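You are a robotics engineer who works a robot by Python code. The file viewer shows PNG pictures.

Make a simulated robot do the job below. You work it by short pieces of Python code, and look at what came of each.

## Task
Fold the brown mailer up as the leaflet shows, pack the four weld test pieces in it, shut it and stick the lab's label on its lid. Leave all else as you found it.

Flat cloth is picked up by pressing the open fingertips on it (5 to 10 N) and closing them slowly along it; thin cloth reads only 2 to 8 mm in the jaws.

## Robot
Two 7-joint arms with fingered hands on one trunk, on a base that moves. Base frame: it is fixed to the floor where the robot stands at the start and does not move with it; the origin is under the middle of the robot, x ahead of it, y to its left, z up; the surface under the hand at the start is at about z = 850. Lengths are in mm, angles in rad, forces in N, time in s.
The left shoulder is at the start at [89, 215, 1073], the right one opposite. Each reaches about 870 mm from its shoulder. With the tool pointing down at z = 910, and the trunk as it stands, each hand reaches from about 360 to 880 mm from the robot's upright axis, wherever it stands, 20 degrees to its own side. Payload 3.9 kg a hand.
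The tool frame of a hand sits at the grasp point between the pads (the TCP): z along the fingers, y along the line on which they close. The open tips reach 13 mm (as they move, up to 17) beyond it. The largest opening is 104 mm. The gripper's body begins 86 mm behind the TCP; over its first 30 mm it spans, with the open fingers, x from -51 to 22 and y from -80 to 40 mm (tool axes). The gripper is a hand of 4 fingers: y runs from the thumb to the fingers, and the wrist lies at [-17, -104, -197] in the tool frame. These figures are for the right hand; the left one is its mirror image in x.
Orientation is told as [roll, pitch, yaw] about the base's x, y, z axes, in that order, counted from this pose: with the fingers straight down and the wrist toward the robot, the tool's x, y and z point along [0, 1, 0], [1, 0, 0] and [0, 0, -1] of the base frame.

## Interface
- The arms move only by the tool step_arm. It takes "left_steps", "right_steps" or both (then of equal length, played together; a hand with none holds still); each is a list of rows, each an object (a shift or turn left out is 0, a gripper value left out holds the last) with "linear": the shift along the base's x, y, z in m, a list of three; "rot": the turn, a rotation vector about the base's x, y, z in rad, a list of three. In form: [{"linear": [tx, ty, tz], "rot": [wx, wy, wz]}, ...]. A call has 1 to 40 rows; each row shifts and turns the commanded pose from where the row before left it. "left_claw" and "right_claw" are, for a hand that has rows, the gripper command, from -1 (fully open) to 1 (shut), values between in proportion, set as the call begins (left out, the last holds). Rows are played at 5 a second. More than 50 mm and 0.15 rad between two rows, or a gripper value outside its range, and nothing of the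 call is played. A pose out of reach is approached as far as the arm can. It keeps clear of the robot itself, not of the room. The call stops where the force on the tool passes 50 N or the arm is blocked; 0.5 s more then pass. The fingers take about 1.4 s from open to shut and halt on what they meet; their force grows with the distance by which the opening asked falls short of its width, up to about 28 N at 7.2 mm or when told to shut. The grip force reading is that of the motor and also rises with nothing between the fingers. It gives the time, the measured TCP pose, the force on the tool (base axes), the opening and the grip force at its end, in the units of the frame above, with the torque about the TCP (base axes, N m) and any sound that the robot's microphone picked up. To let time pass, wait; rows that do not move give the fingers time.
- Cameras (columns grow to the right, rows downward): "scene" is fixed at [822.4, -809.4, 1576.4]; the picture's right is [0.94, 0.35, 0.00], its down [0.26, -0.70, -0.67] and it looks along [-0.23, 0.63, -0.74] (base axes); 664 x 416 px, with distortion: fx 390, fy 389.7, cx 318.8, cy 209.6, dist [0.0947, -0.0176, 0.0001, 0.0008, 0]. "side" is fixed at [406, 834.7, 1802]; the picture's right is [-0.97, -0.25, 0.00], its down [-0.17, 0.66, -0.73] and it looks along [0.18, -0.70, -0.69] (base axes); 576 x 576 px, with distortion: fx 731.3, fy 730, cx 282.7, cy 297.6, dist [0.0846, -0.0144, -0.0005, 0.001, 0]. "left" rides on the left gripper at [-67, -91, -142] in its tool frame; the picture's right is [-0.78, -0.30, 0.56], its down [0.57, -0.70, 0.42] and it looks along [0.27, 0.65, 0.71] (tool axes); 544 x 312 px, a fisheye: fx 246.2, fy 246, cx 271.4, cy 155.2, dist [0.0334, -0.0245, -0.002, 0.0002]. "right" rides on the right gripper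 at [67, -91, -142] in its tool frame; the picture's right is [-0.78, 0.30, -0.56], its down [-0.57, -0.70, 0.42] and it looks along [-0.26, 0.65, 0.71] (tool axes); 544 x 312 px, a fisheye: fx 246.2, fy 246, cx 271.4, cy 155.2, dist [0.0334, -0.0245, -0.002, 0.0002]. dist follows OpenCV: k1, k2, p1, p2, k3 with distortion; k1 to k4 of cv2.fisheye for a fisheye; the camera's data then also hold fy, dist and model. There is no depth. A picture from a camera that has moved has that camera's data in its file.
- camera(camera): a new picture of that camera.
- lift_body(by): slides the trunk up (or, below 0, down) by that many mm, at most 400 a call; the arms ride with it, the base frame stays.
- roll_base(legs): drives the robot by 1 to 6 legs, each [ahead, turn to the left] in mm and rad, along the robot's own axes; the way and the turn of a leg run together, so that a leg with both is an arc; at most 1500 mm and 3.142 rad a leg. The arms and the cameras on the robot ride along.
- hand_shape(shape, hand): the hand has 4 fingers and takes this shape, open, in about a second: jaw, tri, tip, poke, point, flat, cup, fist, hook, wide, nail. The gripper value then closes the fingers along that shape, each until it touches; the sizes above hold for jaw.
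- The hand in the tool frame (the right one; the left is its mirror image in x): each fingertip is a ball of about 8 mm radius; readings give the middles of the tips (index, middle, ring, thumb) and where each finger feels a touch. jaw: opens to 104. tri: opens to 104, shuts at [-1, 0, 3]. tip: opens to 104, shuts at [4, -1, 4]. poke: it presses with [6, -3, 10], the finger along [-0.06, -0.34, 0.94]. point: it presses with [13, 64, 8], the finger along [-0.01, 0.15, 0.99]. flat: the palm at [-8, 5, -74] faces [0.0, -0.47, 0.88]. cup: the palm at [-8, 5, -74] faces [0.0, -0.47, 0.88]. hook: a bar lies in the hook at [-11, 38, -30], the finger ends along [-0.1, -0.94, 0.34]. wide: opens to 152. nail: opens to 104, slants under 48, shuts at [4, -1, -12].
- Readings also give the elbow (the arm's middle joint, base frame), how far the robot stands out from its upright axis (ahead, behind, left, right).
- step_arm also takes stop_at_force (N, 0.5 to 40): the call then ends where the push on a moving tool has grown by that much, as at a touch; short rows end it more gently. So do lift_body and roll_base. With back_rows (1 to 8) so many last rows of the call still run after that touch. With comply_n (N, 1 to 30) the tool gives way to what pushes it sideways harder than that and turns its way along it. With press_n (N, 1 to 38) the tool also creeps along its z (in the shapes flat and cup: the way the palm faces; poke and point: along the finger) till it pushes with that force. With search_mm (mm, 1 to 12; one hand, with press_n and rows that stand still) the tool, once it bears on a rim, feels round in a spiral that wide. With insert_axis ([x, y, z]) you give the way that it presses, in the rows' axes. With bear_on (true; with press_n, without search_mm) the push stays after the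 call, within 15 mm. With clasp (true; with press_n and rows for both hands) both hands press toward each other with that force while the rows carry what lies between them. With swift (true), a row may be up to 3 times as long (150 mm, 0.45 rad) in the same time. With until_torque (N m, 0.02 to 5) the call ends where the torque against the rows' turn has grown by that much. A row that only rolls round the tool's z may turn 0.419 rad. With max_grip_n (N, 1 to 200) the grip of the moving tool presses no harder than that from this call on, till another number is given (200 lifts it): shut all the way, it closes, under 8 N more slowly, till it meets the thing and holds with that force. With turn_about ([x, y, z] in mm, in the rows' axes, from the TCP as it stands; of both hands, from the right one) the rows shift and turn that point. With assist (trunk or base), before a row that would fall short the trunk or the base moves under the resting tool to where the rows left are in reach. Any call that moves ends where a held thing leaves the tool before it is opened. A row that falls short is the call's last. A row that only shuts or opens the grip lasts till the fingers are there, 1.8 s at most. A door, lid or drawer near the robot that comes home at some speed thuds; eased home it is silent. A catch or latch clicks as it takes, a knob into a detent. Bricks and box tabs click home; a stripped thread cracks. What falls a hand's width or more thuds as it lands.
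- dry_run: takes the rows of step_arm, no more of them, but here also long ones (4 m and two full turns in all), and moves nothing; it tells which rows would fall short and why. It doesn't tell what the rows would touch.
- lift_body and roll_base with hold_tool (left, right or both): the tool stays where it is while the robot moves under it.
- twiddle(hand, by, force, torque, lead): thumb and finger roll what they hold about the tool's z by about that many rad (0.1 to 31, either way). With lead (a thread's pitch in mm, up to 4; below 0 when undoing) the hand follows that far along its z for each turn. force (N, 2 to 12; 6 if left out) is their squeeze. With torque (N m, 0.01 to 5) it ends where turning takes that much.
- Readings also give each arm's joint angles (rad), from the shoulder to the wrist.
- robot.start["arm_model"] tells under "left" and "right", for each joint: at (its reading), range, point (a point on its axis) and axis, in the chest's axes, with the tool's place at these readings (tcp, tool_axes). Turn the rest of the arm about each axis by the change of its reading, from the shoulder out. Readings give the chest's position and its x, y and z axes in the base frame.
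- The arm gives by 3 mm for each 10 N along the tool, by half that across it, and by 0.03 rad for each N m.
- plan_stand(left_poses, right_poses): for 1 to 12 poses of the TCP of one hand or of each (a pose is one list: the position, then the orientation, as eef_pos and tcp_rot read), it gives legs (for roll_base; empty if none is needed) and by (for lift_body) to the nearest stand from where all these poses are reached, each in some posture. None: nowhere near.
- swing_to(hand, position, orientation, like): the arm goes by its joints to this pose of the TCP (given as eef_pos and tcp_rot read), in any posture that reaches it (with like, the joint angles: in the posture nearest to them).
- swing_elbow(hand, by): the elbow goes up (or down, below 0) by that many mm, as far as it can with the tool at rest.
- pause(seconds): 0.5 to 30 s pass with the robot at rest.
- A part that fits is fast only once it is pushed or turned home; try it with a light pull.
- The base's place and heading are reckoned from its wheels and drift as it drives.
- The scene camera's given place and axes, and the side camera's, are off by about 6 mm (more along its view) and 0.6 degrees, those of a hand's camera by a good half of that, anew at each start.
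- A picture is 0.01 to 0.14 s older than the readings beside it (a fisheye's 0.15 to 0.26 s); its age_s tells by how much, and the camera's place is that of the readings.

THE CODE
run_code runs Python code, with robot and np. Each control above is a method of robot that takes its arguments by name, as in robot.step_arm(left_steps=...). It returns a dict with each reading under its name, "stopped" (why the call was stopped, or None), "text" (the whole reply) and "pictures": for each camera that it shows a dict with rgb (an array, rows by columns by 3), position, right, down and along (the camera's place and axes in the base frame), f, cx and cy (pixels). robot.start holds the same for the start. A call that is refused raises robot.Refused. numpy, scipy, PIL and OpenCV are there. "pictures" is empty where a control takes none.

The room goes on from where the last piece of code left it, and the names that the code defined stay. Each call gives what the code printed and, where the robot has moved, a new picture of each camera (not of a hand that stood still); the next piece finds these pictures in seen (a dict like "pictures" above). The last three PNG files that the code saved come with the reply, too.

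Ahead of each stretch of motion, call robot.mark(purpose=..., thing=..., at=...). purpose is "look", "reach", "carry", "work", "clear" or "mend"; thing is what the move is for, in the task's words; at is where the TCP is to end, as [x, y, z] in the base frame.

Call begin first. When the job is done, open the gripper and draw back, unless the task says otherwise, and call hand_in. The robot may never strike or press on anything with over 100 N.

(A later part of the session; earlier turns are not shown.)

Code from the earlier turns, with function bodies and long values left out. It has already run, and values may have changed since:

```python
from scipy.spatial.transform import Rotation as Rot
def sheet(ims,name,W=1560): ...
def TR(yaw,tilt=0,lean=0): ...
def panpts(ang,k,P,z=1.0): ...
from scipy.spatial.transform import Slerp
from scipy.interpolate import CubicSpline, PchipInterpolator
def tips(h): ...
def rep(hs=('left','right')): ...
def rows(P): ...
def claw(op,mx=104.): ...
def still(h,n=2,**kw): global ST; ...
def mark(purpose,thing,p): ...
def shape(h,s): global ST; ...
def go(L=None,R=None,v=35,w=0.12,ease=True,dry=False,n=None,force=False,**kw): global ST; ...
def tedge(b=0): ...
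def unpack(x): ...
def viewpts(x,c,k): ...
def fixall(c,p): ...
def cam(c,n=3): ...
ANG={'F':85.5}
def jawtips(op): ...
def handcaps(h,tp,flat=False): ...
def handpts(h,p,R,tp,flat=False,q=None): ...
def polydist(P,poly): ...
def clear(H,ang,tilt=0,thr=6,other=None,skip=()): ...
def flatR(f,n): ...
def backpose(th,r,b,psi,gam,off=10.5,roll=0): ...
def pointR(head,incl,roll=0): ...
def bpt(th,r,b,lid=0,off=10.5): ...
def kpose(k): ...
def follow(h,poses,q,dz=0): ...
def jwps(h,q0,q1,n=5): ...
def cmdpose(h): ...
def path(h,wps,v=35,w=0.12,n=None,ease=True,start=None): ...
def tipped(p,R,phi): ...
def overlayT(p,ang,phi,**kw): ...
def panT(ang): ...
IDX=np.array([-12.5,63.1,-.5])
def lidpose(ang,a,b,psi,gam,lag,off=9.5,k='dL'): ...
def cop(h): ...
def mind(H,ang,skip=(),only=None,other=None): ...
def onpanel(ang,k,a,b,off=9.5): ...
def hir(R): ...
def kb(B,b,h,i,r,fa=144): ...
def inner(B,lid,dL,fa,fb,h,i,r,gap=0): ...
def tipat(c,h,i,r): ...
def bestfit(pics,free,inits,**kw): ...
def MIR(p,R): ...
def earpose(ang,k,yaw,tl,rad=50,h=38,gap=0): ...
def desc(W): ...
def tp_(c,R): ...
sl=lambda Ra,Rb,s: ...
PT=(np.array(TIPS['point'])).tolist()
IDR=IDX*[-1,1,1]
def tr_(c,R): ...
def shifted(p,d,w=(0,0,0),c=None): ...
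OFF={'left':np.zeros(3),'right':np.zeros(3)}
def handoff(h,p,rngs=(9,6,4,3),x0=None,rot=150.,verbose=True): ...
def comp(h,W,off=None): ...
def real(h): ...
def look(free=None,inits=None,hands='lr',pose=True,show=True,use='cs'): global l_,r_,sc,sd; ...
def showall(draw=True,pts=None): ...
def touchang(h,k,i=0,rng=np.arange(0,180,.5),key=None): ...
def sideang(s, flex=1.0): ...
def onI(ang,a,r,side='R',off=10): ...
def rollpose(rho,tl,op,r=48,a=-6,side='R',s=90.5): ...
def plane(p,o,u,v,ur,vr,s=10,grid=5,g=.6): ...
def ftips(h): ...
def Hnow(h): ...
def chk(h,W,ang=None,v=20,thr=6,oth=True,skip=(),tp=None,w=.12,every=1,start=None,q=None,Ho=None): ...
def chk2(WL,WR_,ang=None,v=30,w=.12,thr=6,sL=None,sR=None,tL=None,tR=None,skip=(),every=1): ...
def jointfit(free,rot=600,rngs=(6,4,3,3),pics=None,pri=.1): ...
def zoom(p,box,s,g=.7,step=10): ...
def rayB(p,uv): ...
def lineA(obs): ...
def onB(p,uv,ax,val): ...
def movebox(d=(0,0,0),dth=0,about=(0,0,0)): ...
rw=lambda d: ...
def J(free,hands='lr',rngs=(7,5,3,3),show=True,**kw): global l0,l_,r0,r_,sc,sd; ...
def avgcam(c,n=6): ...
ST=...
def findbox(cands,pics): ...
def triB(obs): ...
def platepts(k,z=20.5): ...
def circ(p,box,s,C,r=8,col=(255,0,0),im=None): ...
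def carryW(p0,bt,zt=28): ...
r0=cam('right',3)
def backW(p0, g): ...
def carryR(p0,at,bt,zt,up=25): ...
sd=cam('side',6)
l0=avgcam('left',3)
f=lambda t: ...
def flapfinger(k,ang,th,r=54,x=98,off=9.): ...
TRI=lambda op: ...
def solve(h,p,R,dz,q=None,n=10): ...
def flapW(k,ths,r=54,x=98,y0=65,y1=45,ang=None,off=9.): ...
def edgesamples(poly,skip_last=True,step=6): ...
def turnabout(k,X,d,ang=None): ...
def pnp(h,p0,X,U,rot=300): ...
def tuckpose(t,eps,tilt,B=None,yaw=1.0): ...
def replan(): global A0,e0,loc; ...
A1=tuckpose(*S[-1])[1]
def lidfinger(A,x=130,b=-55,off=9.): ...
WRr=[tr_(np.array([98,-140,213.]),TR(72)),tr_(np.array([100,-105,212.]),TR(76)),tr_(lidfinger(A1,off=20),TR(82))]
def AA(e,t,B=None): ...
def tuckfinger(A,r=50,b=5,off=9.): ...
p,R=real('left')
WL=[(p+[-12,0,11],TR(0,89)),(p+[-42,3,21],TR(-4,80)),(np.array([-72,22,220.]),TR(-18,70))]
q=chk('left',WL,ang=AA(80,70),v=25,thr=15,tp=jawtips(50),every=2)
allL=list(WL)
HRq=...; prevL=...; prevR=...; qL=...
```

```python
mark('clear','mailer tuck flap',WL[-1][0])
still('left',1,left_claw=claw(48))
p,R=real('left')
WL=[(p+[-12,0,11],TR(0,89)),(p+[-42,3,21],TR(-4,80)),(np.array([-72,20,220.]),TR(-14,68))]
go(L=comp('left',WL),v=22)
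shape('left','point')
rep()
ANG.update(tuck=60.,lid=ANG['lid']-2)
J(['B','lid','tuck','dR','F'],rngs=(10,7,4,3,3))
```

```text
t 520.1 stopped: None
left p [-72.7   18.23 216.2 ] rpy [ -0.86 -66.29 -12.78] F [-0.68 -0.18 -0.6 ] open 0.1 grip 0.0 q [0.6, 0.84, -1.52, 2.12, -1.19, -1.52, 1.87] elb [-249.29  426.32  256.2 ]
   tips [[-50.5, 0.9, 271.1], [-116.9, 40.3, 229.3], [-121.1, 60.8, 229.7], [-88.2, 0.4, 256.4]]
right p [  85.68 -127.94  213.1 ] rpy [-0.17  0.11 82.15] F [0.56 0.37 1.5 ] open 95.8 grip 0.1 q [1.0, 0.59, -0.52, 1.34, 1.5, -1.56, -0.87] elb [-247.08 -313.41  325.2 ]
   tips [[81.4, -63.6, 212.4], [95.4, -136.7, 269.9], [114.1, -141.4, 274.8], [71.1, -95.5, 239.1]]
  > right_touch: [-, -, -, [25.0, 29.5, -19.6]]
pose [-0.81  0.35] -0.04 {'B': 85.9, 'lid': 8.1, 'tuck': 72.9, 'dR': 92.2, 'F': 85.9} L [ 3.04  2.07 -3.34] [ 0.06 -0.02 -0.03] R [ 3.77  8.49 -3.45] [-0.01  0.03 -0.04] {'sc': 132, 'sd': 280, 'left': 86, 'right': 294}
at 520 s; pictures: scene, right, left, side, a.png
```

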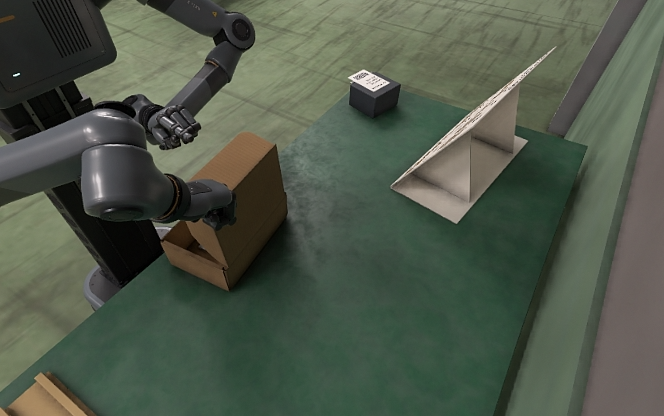

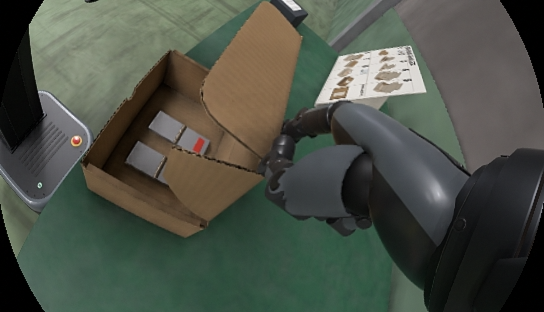

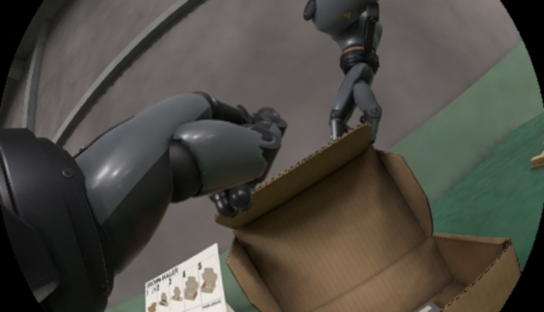

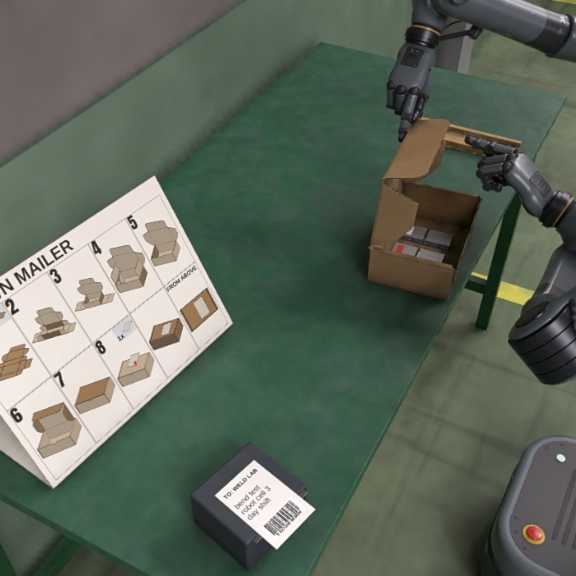

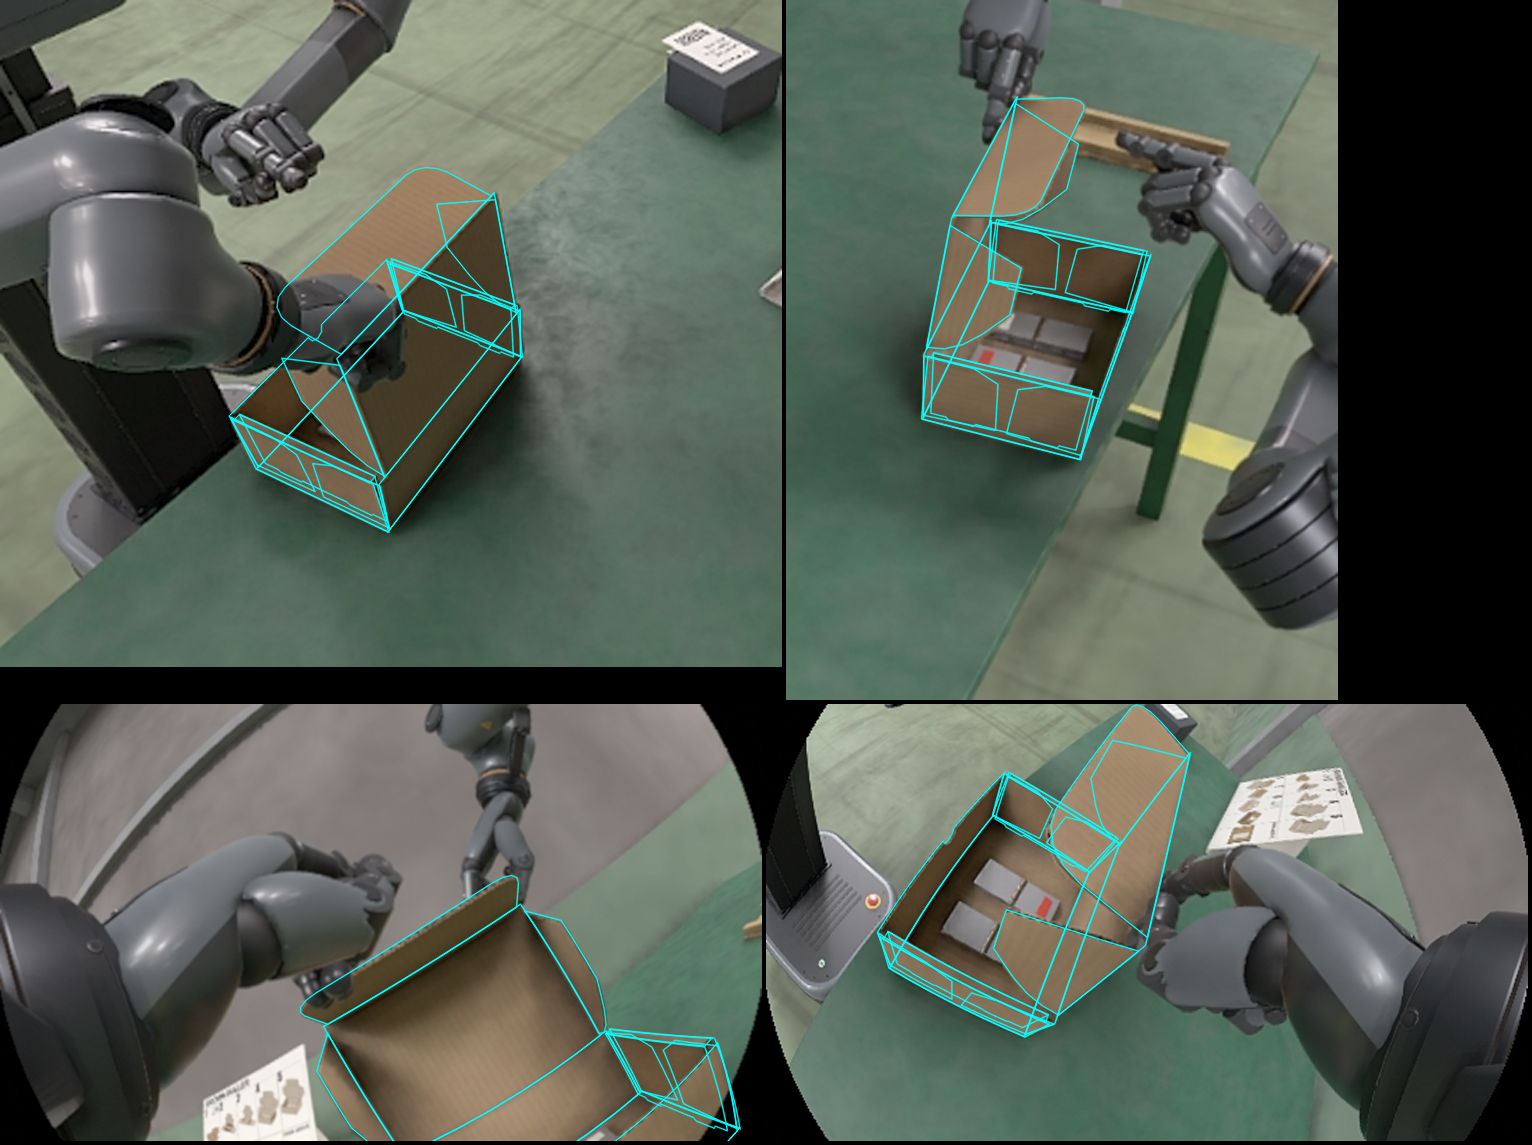

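```python
SA=[(80,130,86.5),(72,124,87),(63,112,88),(52,97,88.5)]
WRr=[tr_(lidfinger(AA(e,73,B),x,b=-52),TR(88)) for e,x,B in SA]
Aend=AA(52,73,88.5)
WL=[tp_(np.array([-72,5,250.]),TR(-14,60)),tp_(tuckfinger(Aend,52,off=30),TR(-15,50))]
PL=path('left',WL,10,.08,12,start=real('left')); PR=path('right',WRr,10,.08,12,start=real('right'))
for i in range(0,13,2):
    c=PR[i][0]+PR[i][1]@IDR; e=np.degrees(np.arctan2(c[2]-78.5,81-c[0]))-4.5; A=AA(e,73,87)
    HL=handpts('left',*PL[i],PT); print(i,round(e),clear(HL,A,thr=25),clear(handpts('right',*PR[i],PT),A,thr=5,other=HL))
mark('work','mailer lid',WRr[-1][0])
go(L=comp('left',WL),R=comp('right',WRr),v=7,w=.08,stop_at_force=7)
rep()
ANG.update(B=88.,lid=40.)
J(['B','lid','tuck','F'],rngs=(10,7,4,3,3))
```

```text
0 88 {} {'index/lid': 0.5, 'thumb/lid': -3.4, 'index/tuck': 0.5, 'thumb/tuck': -3.4}
2 83 {} {'index/lid': 0.6, 'thumb/lid': -1.9, 'index/tuck': 2.6, 'thumb/tuck': -1.9}
4 76 {} {'index/lid': 0.4, 'thumb/lid': -0.0, 'thumb/tuck': -0.0}
6 69 {} {'index/lid': -0.2, 'thumb/lid': 1.6, 'thumb/tuck': 1.9}
8 62 {} {'index/lid': -0.9, 'thumb/lid': 3.8}
10 56 {'index/tuck': 24.6} {'index/lid': -1.7}
12 52 {'index/tuck': 21.2} {'index/lid': -2.1}
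t 524.0 stopped: None
left p [-110.24   24.93  161.9 ] rpy [  0.   -49.68 -15.32] F [ 0.57 -0.53  0.1 ] open 0.1 grip 0.1 q [0.53, 0.87, -1.58, 2.23, -1.02, -1.49, 1.79] elb [-266.06  436.07  247.4 ]
   tips [[-74.9, 1.6, 210.5], [-152.6, 49.1, 193.5], [-153.0, 67.3, 193.8], [-115.2, 7.9, 202.2]]
right p [  31.33 -124.5   163.4 ] rpy [-0.06 -0.69 88.16] F [1.6  0.09 2.  ] open 0.1 grip 0.0 q [0.8, 0.64, -0.51, 1.55, 1.51, -1.54, -0.92] elb [-282.15 -334.17  285.8 ]
   tips [[20.4, -60.9, 163.6], [42.0, -133.0, 220.1], [61.1, -135.8, 224.9], [14.0, -93.6, 189.2]]
  > right_touch: [[17.8, 69.2, 5.6], -, -, -]
  > left joints allow a turn about the tool's z of: [3.142, -1.92]
  > right joints allow a turn about the tool's z of: [2.443, -2.269]
pose [-0.25  0.9 ] -0.05 {'B': 90.2, 'lid': 36.7, 'tuck': 70.6, 'F': 85.5} L [5.26 3.32 0.06] [-0.13 -0.02  0.03] R [ 3.14  9.86 -1.  ] [-0.02 -0.02  0.01] {'sc': 172, 'sd': 267, 'left': 146, 'right': 238}
at 524 s; pictures: scene, right, left, side, a.png
```

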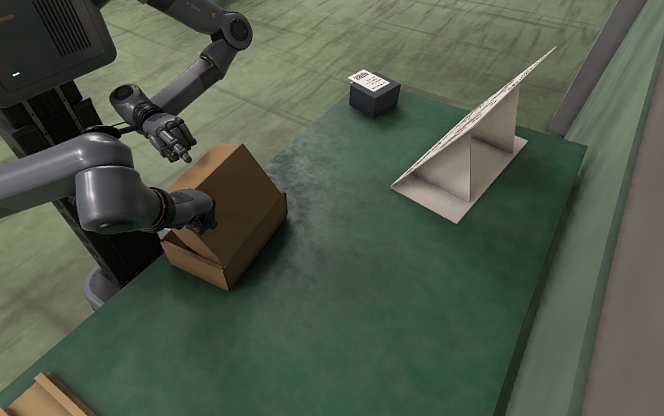

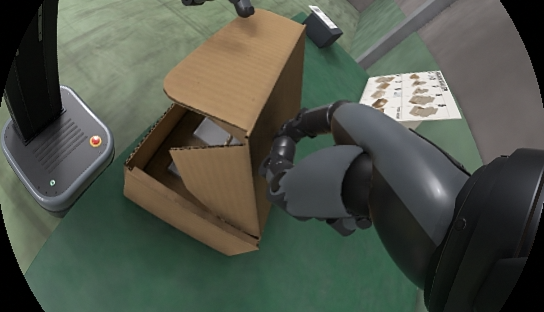

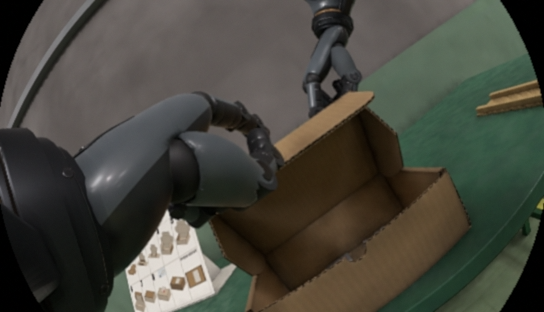

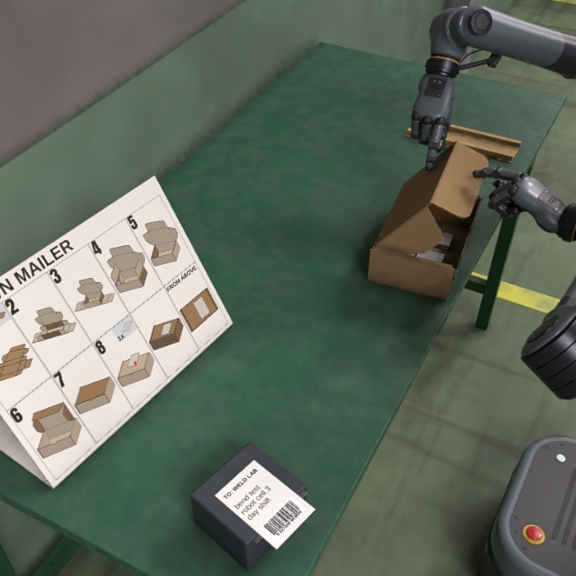

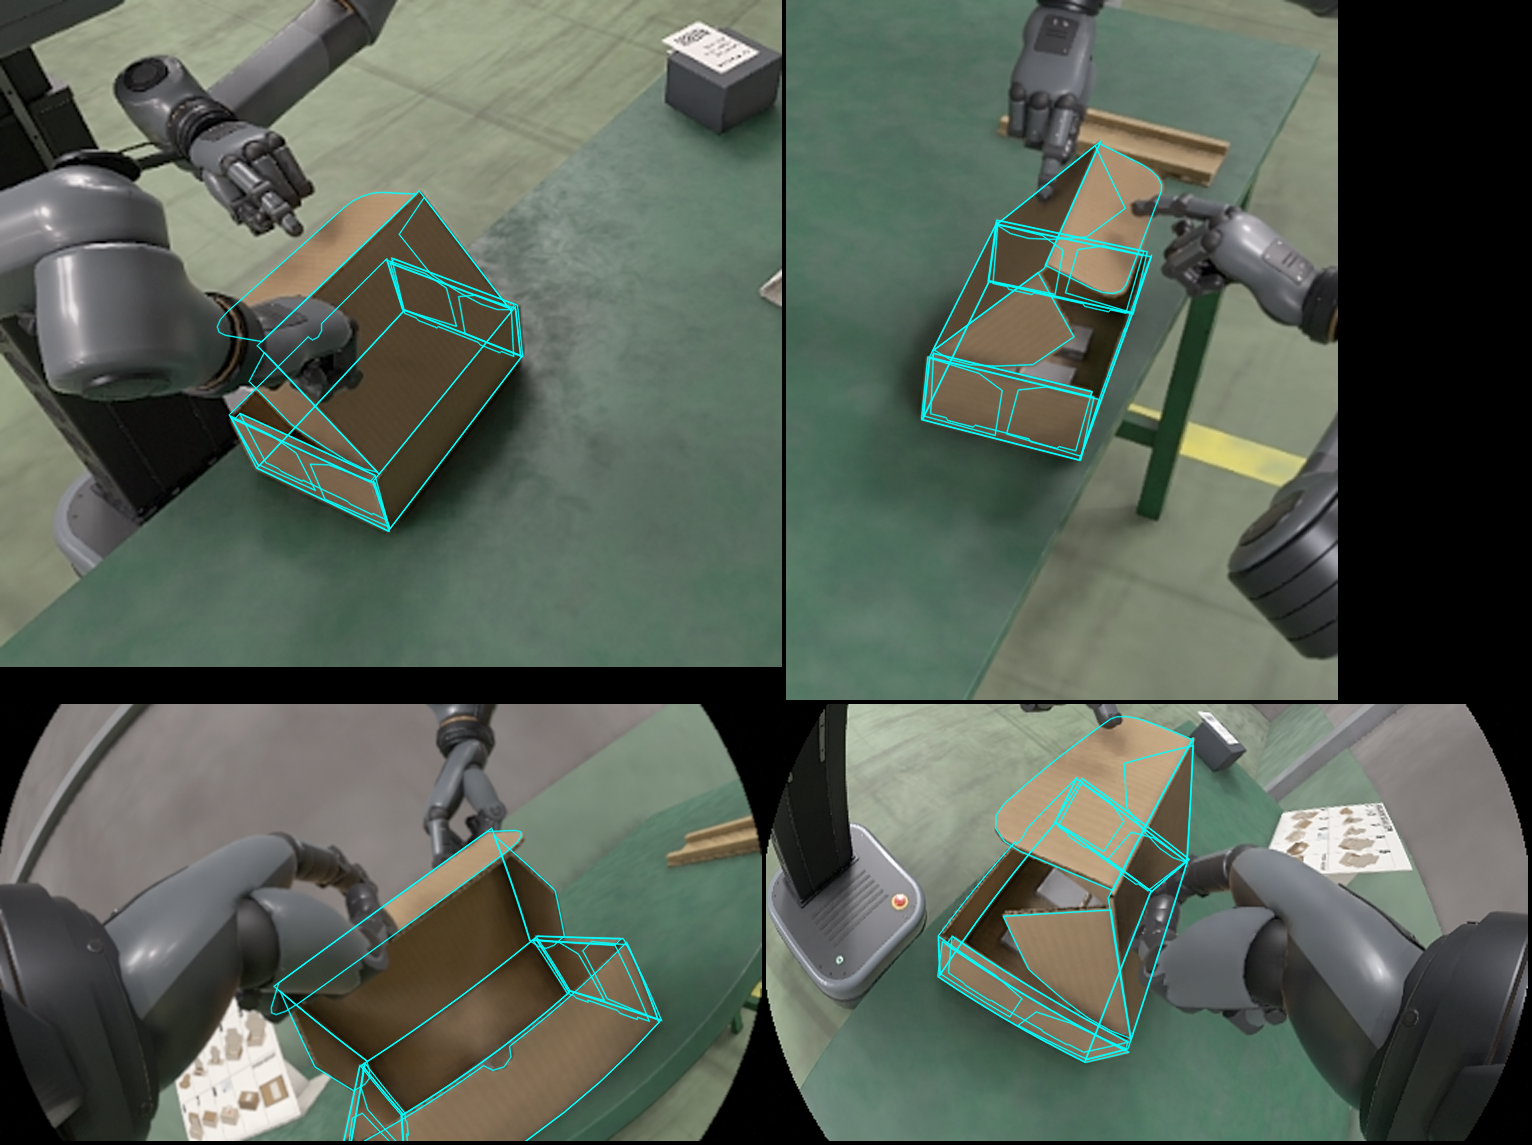

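```python
sheet([zoom(l0,(195,195,300,312),6),zoom(l0,(355,90,475,235),5.5),zoom(r0,(115,135,275,262),5.5),zoom(sd,(360,195,470,305),6)],'a.png')
```

```text
at 524 s; pictures: a.png
```

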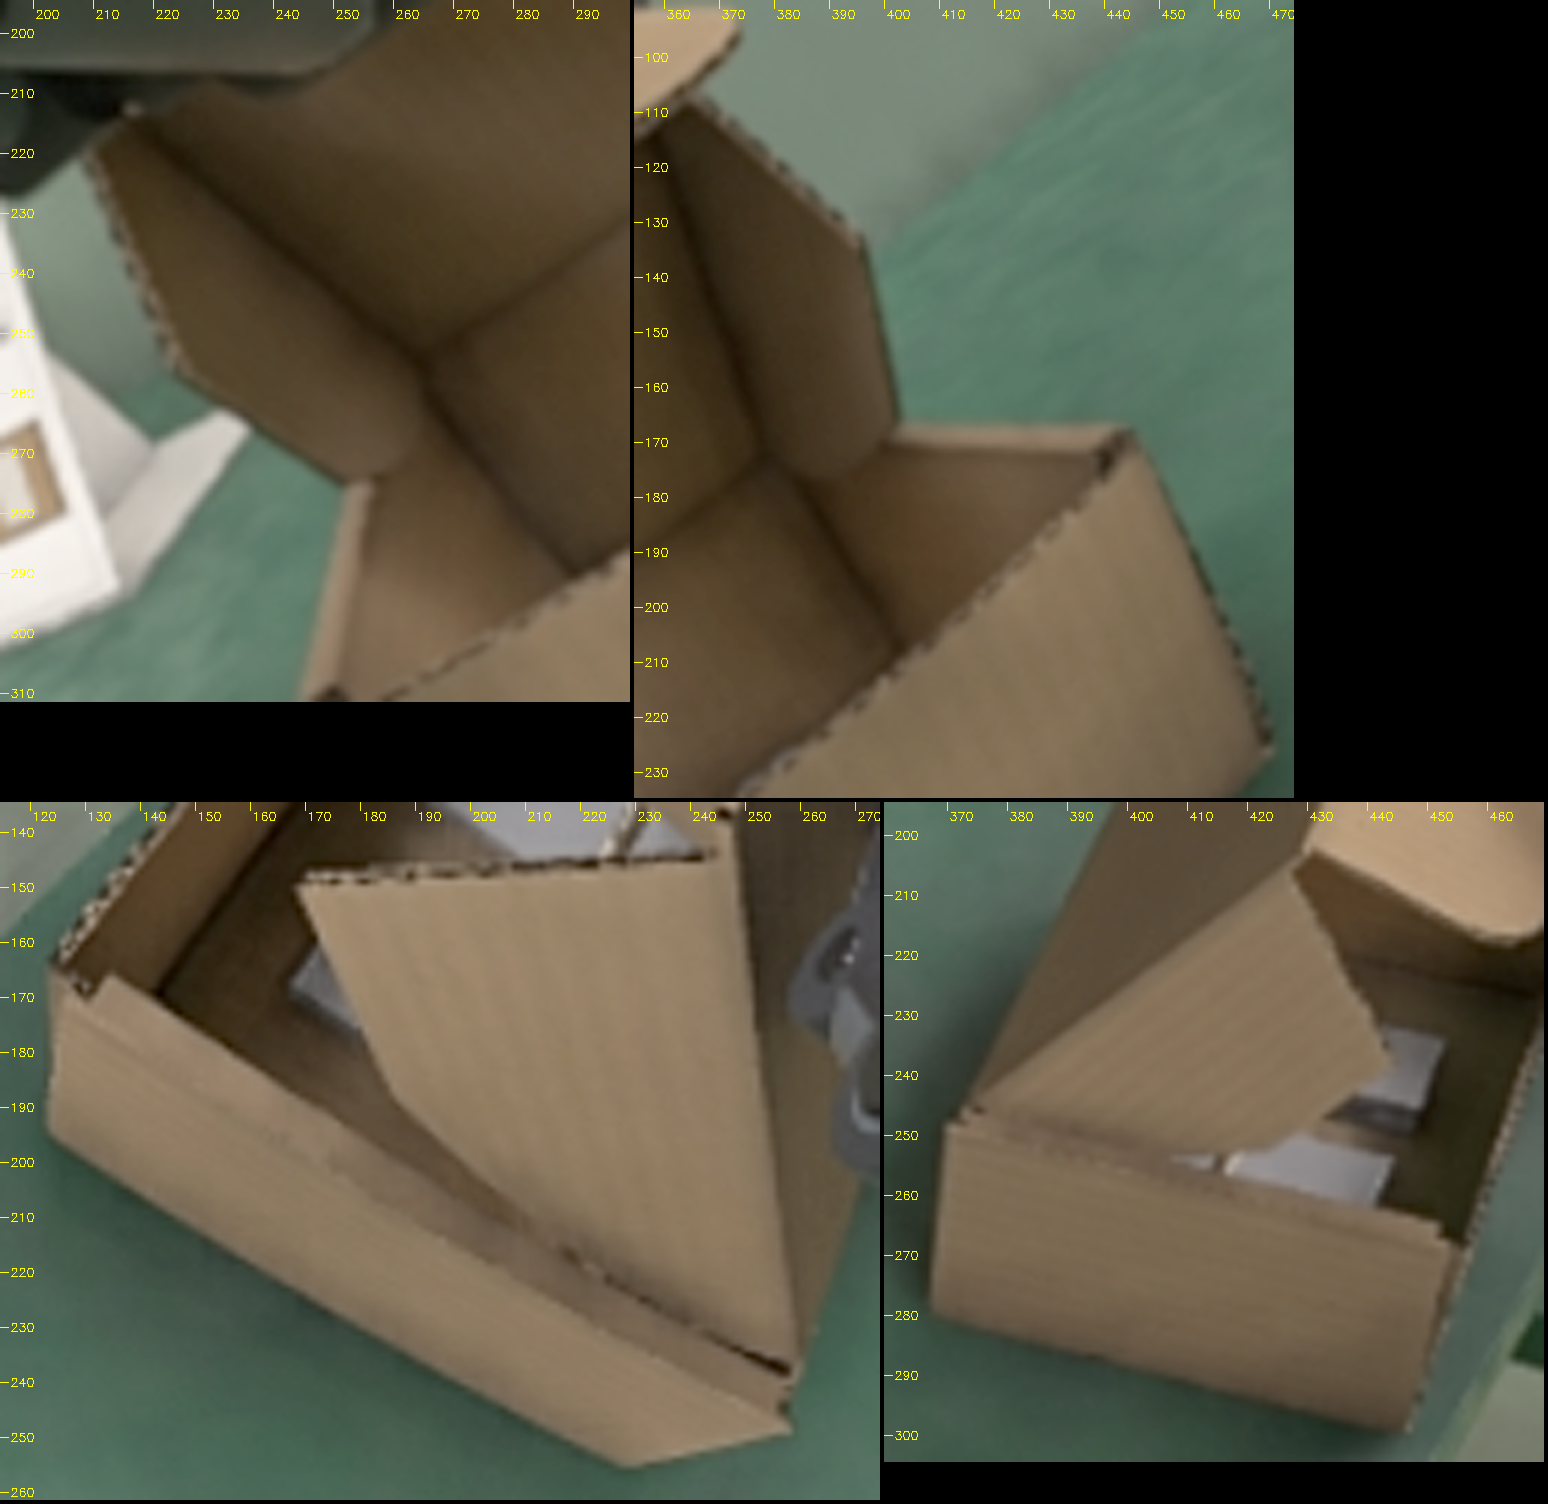

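```python
e0=180-ANG['B']-ANG['lid']; print(e0, lidfinger(ANG,100), tips('right')[0]+OFF['right'])
Rt,tt=panT(ANG)['lid']; print('R in lid',Rt.T@(tips('right')[0]+OFF['right']-tt))
WL=[tp_(tuckfinger(AA(e0,t),53,off=o),TR(-15,tl)) for t,o,tl in ((71,10,50),(83,8.5,52),(95,8.5,54),(105,8.5,55))]
HR=Hnow('right')
for (p,R),t in zip(WL,(71,83,95,105)): print(clear(handpts('left',p,R,PT),AA(e0,t),thr=12,other=HR))
mark('work','mailer tuck flap',WL[-1][0])
go(L=comp('left',WL),v=8,w=.08)
rep()
ANG.update(tuck=102.)
J(['B','lid','tuck','F'],rngs=(8,6,4,3,3))
```

```text
53.08524345621949 [ 24.12 -55.   164.96] [ 23.81 -51.94 162.64]
R in lid [252.83 -51.94  -7.37]
{'index/tuck': 1.0}
{'index/tuck': -0.5}
{'index/tuck': -0.5}
{'index/tuck': -0.5}
t 526.5 stopped: None
left p [-89.98  24.09 110.9 ] rpy [ -0.34 -55.52 -14.7 ] F [-1.26  0.45  2.7 ] open 0.1 grip 0.0 q [0.52, 0.82, -1.61, 1.98, -1.16, -1.46, 1.99] elb [-267.85  423.85  238.9 ]
   tips [[-59.4, 2.4, 163.4], [-135.4, 48.9, 137.5], [-135.8, 67.1, 137.2], [-98.8, 8.3, 151.0]]
right p [  31.3  -125.52  163.1 ] rpy [-0.11 -0.29 88.26] F [-0.03 -0.61  1.1 ] open 95.9 grip 0.0 q [0.81, 0.64, -0.52, 1.55, 1.51, -1.54, -0.92] elb [-281.61 -335.32  285.8 ]
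   tips [[20.9, -62.6, 163.3], [41.9, -133.6, 219.9], [61.1, -136.3, 224.7], [13.9, -94.5, 188.7]]
  > left_touch: [[-11.9, 62.2, 4.4], -, -, -]
  > right_touch: [[17.7, 66.6, 6.0], -, -, -]
  > left joints allow a turn about the tool's z of: [3.142, -2.094]
pose [0.18 0.03] 0.09 {'B': 90.4, 'lid': 37.2, 'tuck': 98.1, 'F': 85.3} L [ 2.15  3.29 -1.27] [-0.06 -0.    0.  ] R [ 2.2   9.71 -1.24] [ 0.   -0.03  0.03] {'sc': 171, 'sd': 266, 'left': 138, 'right': 242}
at 526 s; pictures: scene, right, left, side, a.png
```

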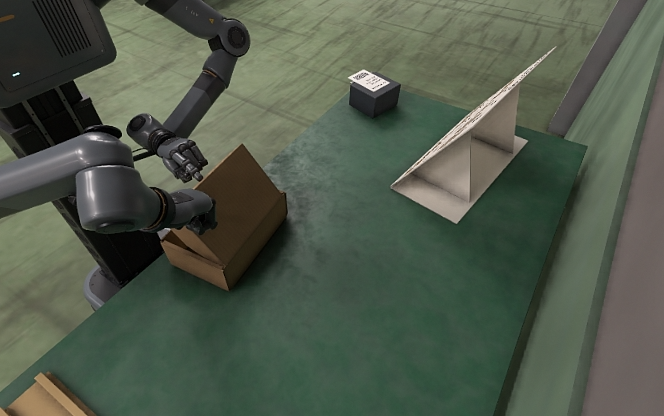

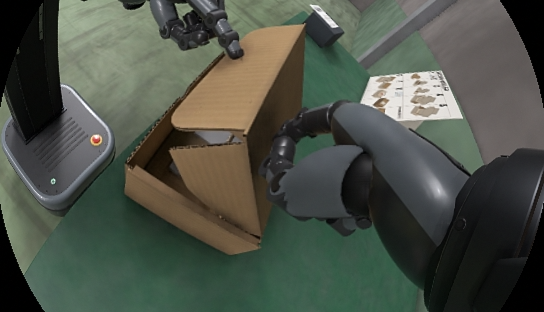

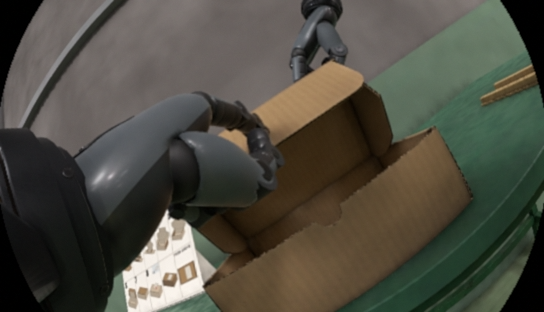

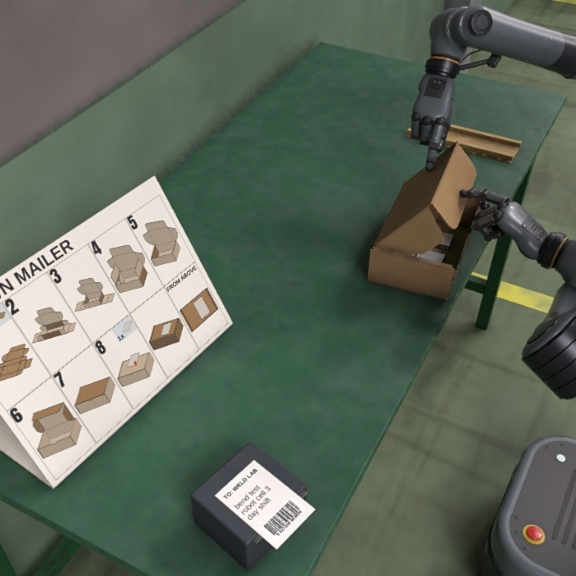

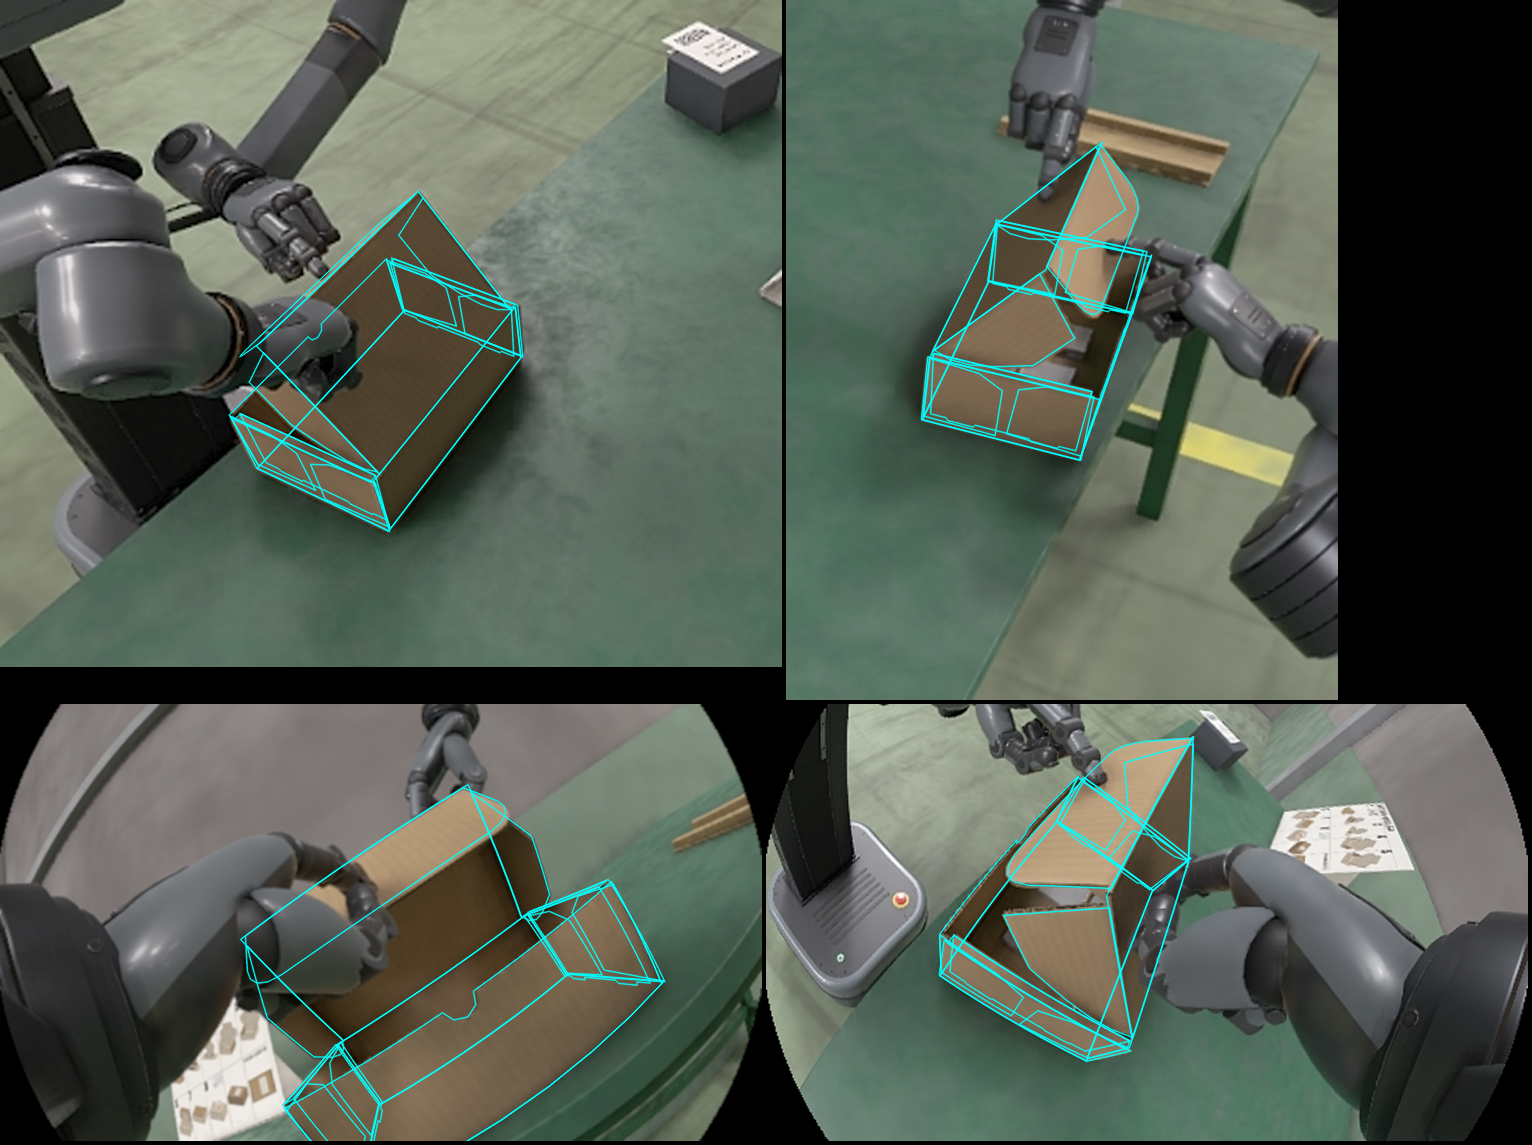

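```python
def locs():
    Rt,tt=panT(ANG)['lid']; a=Rt.T@(real('right')[0]+real('right')[1]@IDR-tt)
    Rt,tt=panT(ANG)['tuck']; b=Rt.T@(real('left')[0]+real('left')[1]@IDX-tt)
    print('eps',round(180-ANG['B']-ANG['lid'],1),'R x,b,off',a[0]-154.5,a[1],-a[2],'| L r,b,off',b[0]-303.5,b[1],-b[2],'| tuck tip',panpts(ANG,'tuck',[(374,0)],z=0)[0],'F inner top',panpts(ANG,'F',[(-154,50)],z=2.5)[0])
    return a,b
a,b=locs()
S=[(49,103,a[0]-154.5-2,52),(42,105,92,52),(33,105,88,52)]
WRr=[tr_(lidfinger(AA(e,t),x,b=a[1],off=-a[2]),TR(88)) for e,t,x,r in S]
WL=[tp_(tuckfinger(AA(e,t),r,b=b[1],off=-b[2]),TR(-15,55)) for e,t,x,r in S]
for (pl1,Rl),(pr1,Rr1),(e,t,x,r) in zip(WL,WRr,S):
    HR=handpts('right',pr1,Rr1,PT); print(e,clear(handpts('left',pl1,Rl,PT),AA(e,t),thr=14,other=HR),clear(HR,AA(e,t),thr=10),panpts(AA(e,t),'tuck',[(374,0)],z=0)[0])
def sync(WL,WR_,n):
    # both hands pass their waypoints at the same rows
    out={}
    for h,W in (('left',WL),('right',WR_)):
        P=[cmdpose(h)]+comp(h,W); s=np.r_[0,np.cumsum(n)].astype(float); u=np.arange(s[-1]+1)
        ps=PchipInterpolator(s,[p for p,_ in P])(u); Rs=Slerp(s,Rot.from_matrix([R for _,R in P]))(u).as_matrix()
        out[h+'_steps']=rows(list(zip(ps,Rs)))
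    return out
mark('work','mailer lid',WRr[-1][0])
ST=robot.step_arm(**sync(WL,WRr,[3,3,4]))
rep()
ANG.update(lid=180-ANG['B']-33,tuck=104.)
J(['B','lid','tuck','F'],rngs=(8,6,4,3,3)); a,b=locs()
```

```text
eps 52.5 R x,b,off 98.84009505636169 -52.41800674106712 7.679707386567521 | L r,b,off 54.69677160819111 6.412052139510684 4.618463210873932 | tuck tip [-64.83   0.   147.45] F inner top [-81.32  50.    78.36]
49 {'index/tuck': -4.4} {'index/lid': -1.3, 'thumb/lid': 9.1} [-64.   0. 135.]
42 {'index/tuck': -4.4} {'index/lid': -1.3} [-67.63   0.   116.34]
33 {'index/tuck': -4.4} {'index/lid': -1.3} [-71.7    0.    93.41]
t 529.7 stopped: None
left p [-105.45   23.45   62.  ] rpy [ -0.11 -55.12 -15.13] F [-3.43 -1.63  0.7 ] open 0.1 grip 0.2 q [0.48, 0.75, -1.66, 1.85, -1.21, -1.48, 2.07] elb [-276.18  410.58  222.1 ]
   tips [[-74.5, 1.3, 111.4], [-150.6, 48.3, 89.0], [-150.9, 66.5, 88.7], [-114.1, 7.5, 102.1]]
right p [  14.39 -124.68  135.4 ] rpy [ 0.11  0.06 88.06] F [0.57 0.27 1.5 ] open 95.9 grip 0.0 q [0.73, 0.65, -0.53, 1.62, 1.48, -1.5, -0.92] elb [-297.88 -340.32  270.9 ]
   tips [[4.2, -61.7, 135.3], [25.2, -132.5, 192.2], [44.4, -135.2, 196.9], [-2.8, -93.5, 160.9]]
  > left_touch: [[-7.9, 68.6, 5.3], -, -, -]
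  > right_touch: [[17.5, 68.4, 6.2], -, -, -]
  > left joints allow a turn about the tool's z of: [3.142, -2.094]
  > right joints allow a turn about the tool's z of: [2.793, -2.269]
pose [-0.03 -0.11] 0.02 {'B': 90.4, 'lid': 57.0, 'tuck': 106.4, 'F': 85.5} L [4.01 3.09 0.67] [-0.04 -0.01  0.01] R [ 3.87  9.71 -1.17] [-0.01 -0.01 -0.01] {'sc': 160, 'sd': 298, 'left': 125, 'right': 237}
eps 32.7 R x,b,off 87.3841061519521 -51.36711444281014 9.090866664015989 | L r,b,off 48.80991146621761 5.299606529705463 6.43692443535982 | tuck tip [-70.18   0.    92.11] F inner top [-81.08  50.    78.38]
at 530 s; pictures: scene, right, left, side, a.png
```

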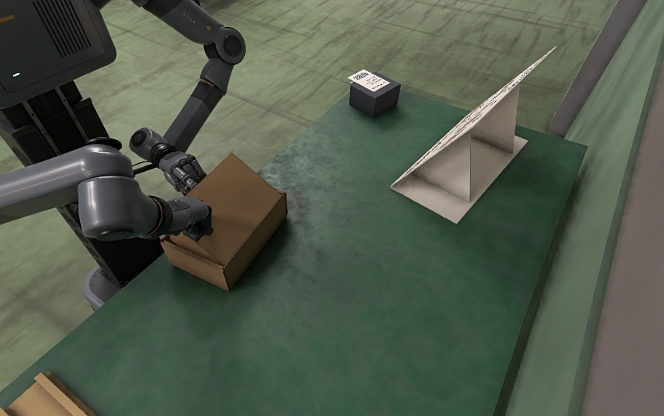

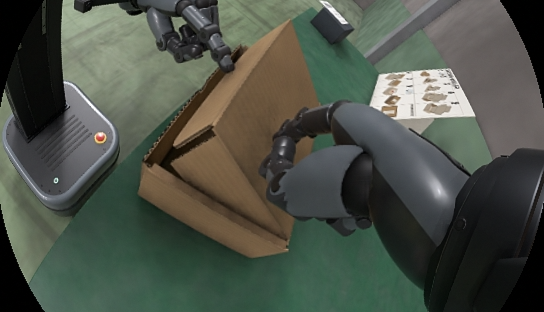

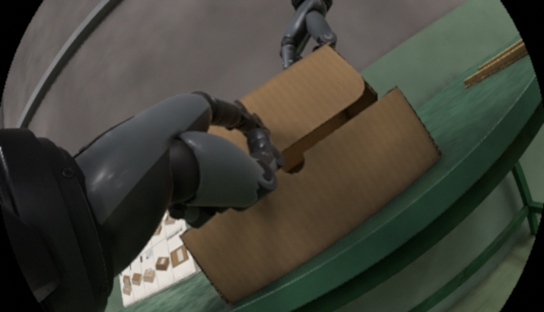

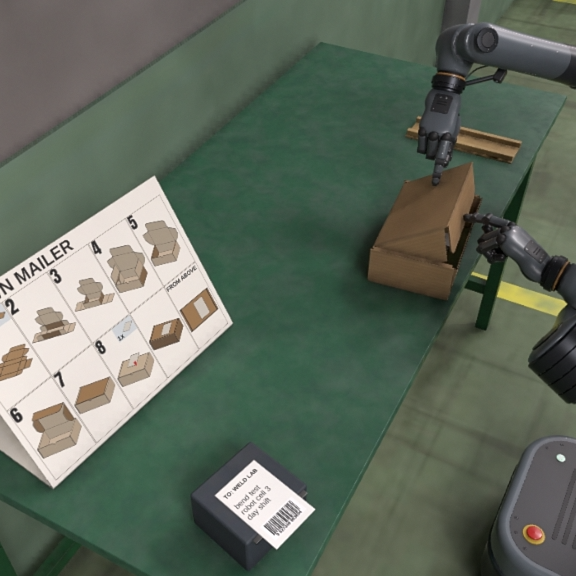

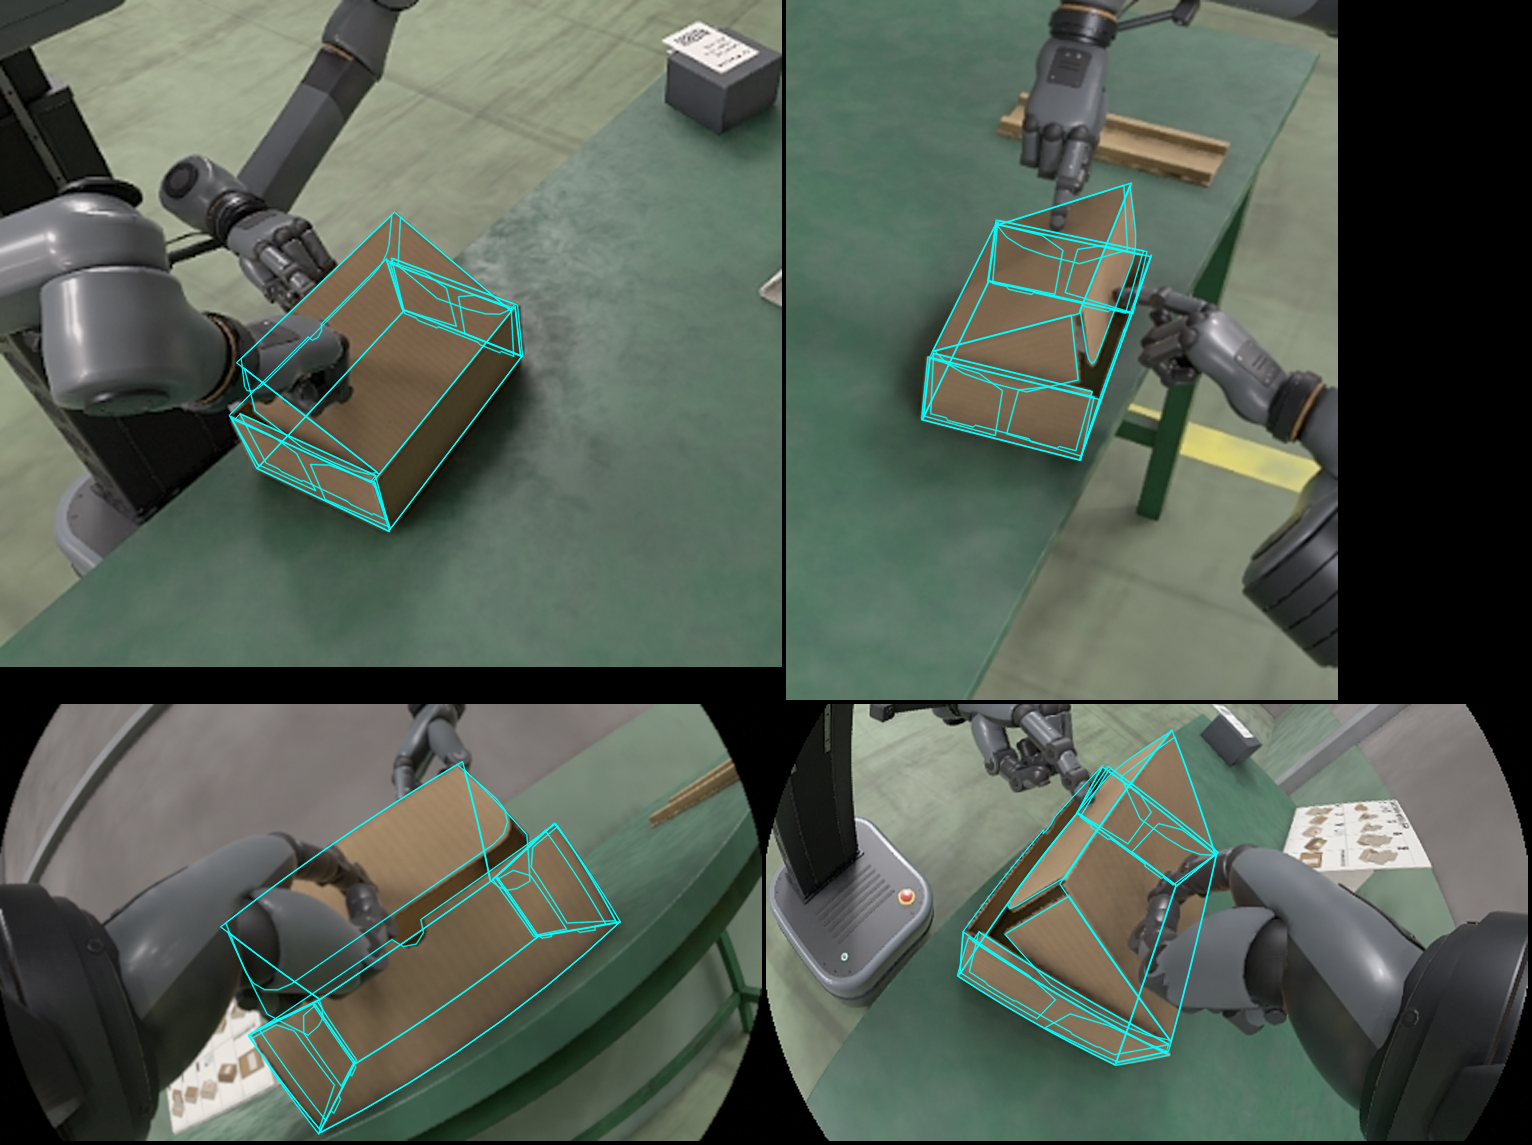

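```python
S=[(27,105,88,47),(21.5,103,89,43)]
WRr=[tr_(lidfinger(AA(e,t),x,b=a[1],off=-a[2]),TR(88)) for e,t,x,r in S]
WL=[tp_(tuckfinger(AA(e,t),r,b=b[1],off=-b[2]),TR(-15,55)) for e,t,x,r in S]
for (pl1,Rl),(pr1,Rr1),(e,t,x,r) in zip(WL,WRr,S):
    HR=handpts('right',pr1,Rr1,PT); print(e,clear(handpts('left',pl1,Rl,PT),AA(e,t),thr=14,other=HR),clear(HR,AA(e,t),thr=10),panpts(AA(e,t),'tuck',[(374,0)],z=0)[0])
ST=robot.step_arm(**sync(WL,WRr,[3,3]))
rep()
ANG.update(lid=180-ANG['B']-21.5,tuck=103.)
J(['B','lid','tuck','F'],rngs=(6,4,3,3)); a,b=locs()
```

```text
27 {'index/tuck': -2.6} {'index/lid': 0.1} [-72.38   0.    77.89]
21.5 {'index/F': 4.9, 'index/tuck': -2.6} {'index/lid': 0.1} [-74.03   0.    64.03]
t 531.4 stopped: None
left p [-111.53   23.36   39.6 ] rpy [  0.74 -54.95 -15.26] F [-3.14 -0.68 -0.3 ] open 96.1 grip 0.1 q [0.45, 0.71, -1.67, 1.77, -1.24, -1.49, 2.1] elb [-282.52  406.17  210.7 ]
   tips [[-80.4, 2.1, 89.5], [-156.9, 47.5, 66.8], [-157.4, 65.7, 66.8], [-120.0, 7.0, 79.5]]
right p [   3.43 -124.79  122.  ] rpy [ 0.11 -0.17 87.64] F [2.41 0.9  1.8 ] open 0.1 grip 0.0 q [0.68, 0.66, -0.53, 1.66, 1.46, -1.48, -0.91] elb [-315.27 -344.42  262.8 ]
   tips [[-7.8, -60.8, 122.2], [14.2, -132.9, 178.8], [33.3, -135.8, 183.5], [-13.5, -93.5, 147.6]]
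  > left_touch: [[-8.7, 68.1, 5.8], -, -, -]
  > right_touch: [[17.8, 68.9, 5.3], -, -, -]
  > left joints allow a turn about the tool's z of: [3.142, -1.92]
  > right joints allow a turn about the tool's z of: [2.793, -2.443]
pose [ 0.25 -0.09] -0.01 {'B': 90.6, 'lid': 66.6, 'tuck': 103.7, 'F': 85.5} L [4.4  3.24 1.58] [-0.11 -0.01  0.02] R [ 5.19  9.08 -2.94] [-0.03 -0.01  0.  ] {'sc': 165, 'sd': 300, 'left': 120, 'right': 237}
eps 22.9 R x,b,off 87.03398761971559 -52.06019879312957 6.551909324216689 | L r,b,off 45.61385399046662 5.142784428982857 6.26091795524179 | tuck tip [-73.76   0.    67.46] F inner top [-81.03  50.    78.38]
at 531 s; pictures: scene, right, left, side, a.png
```

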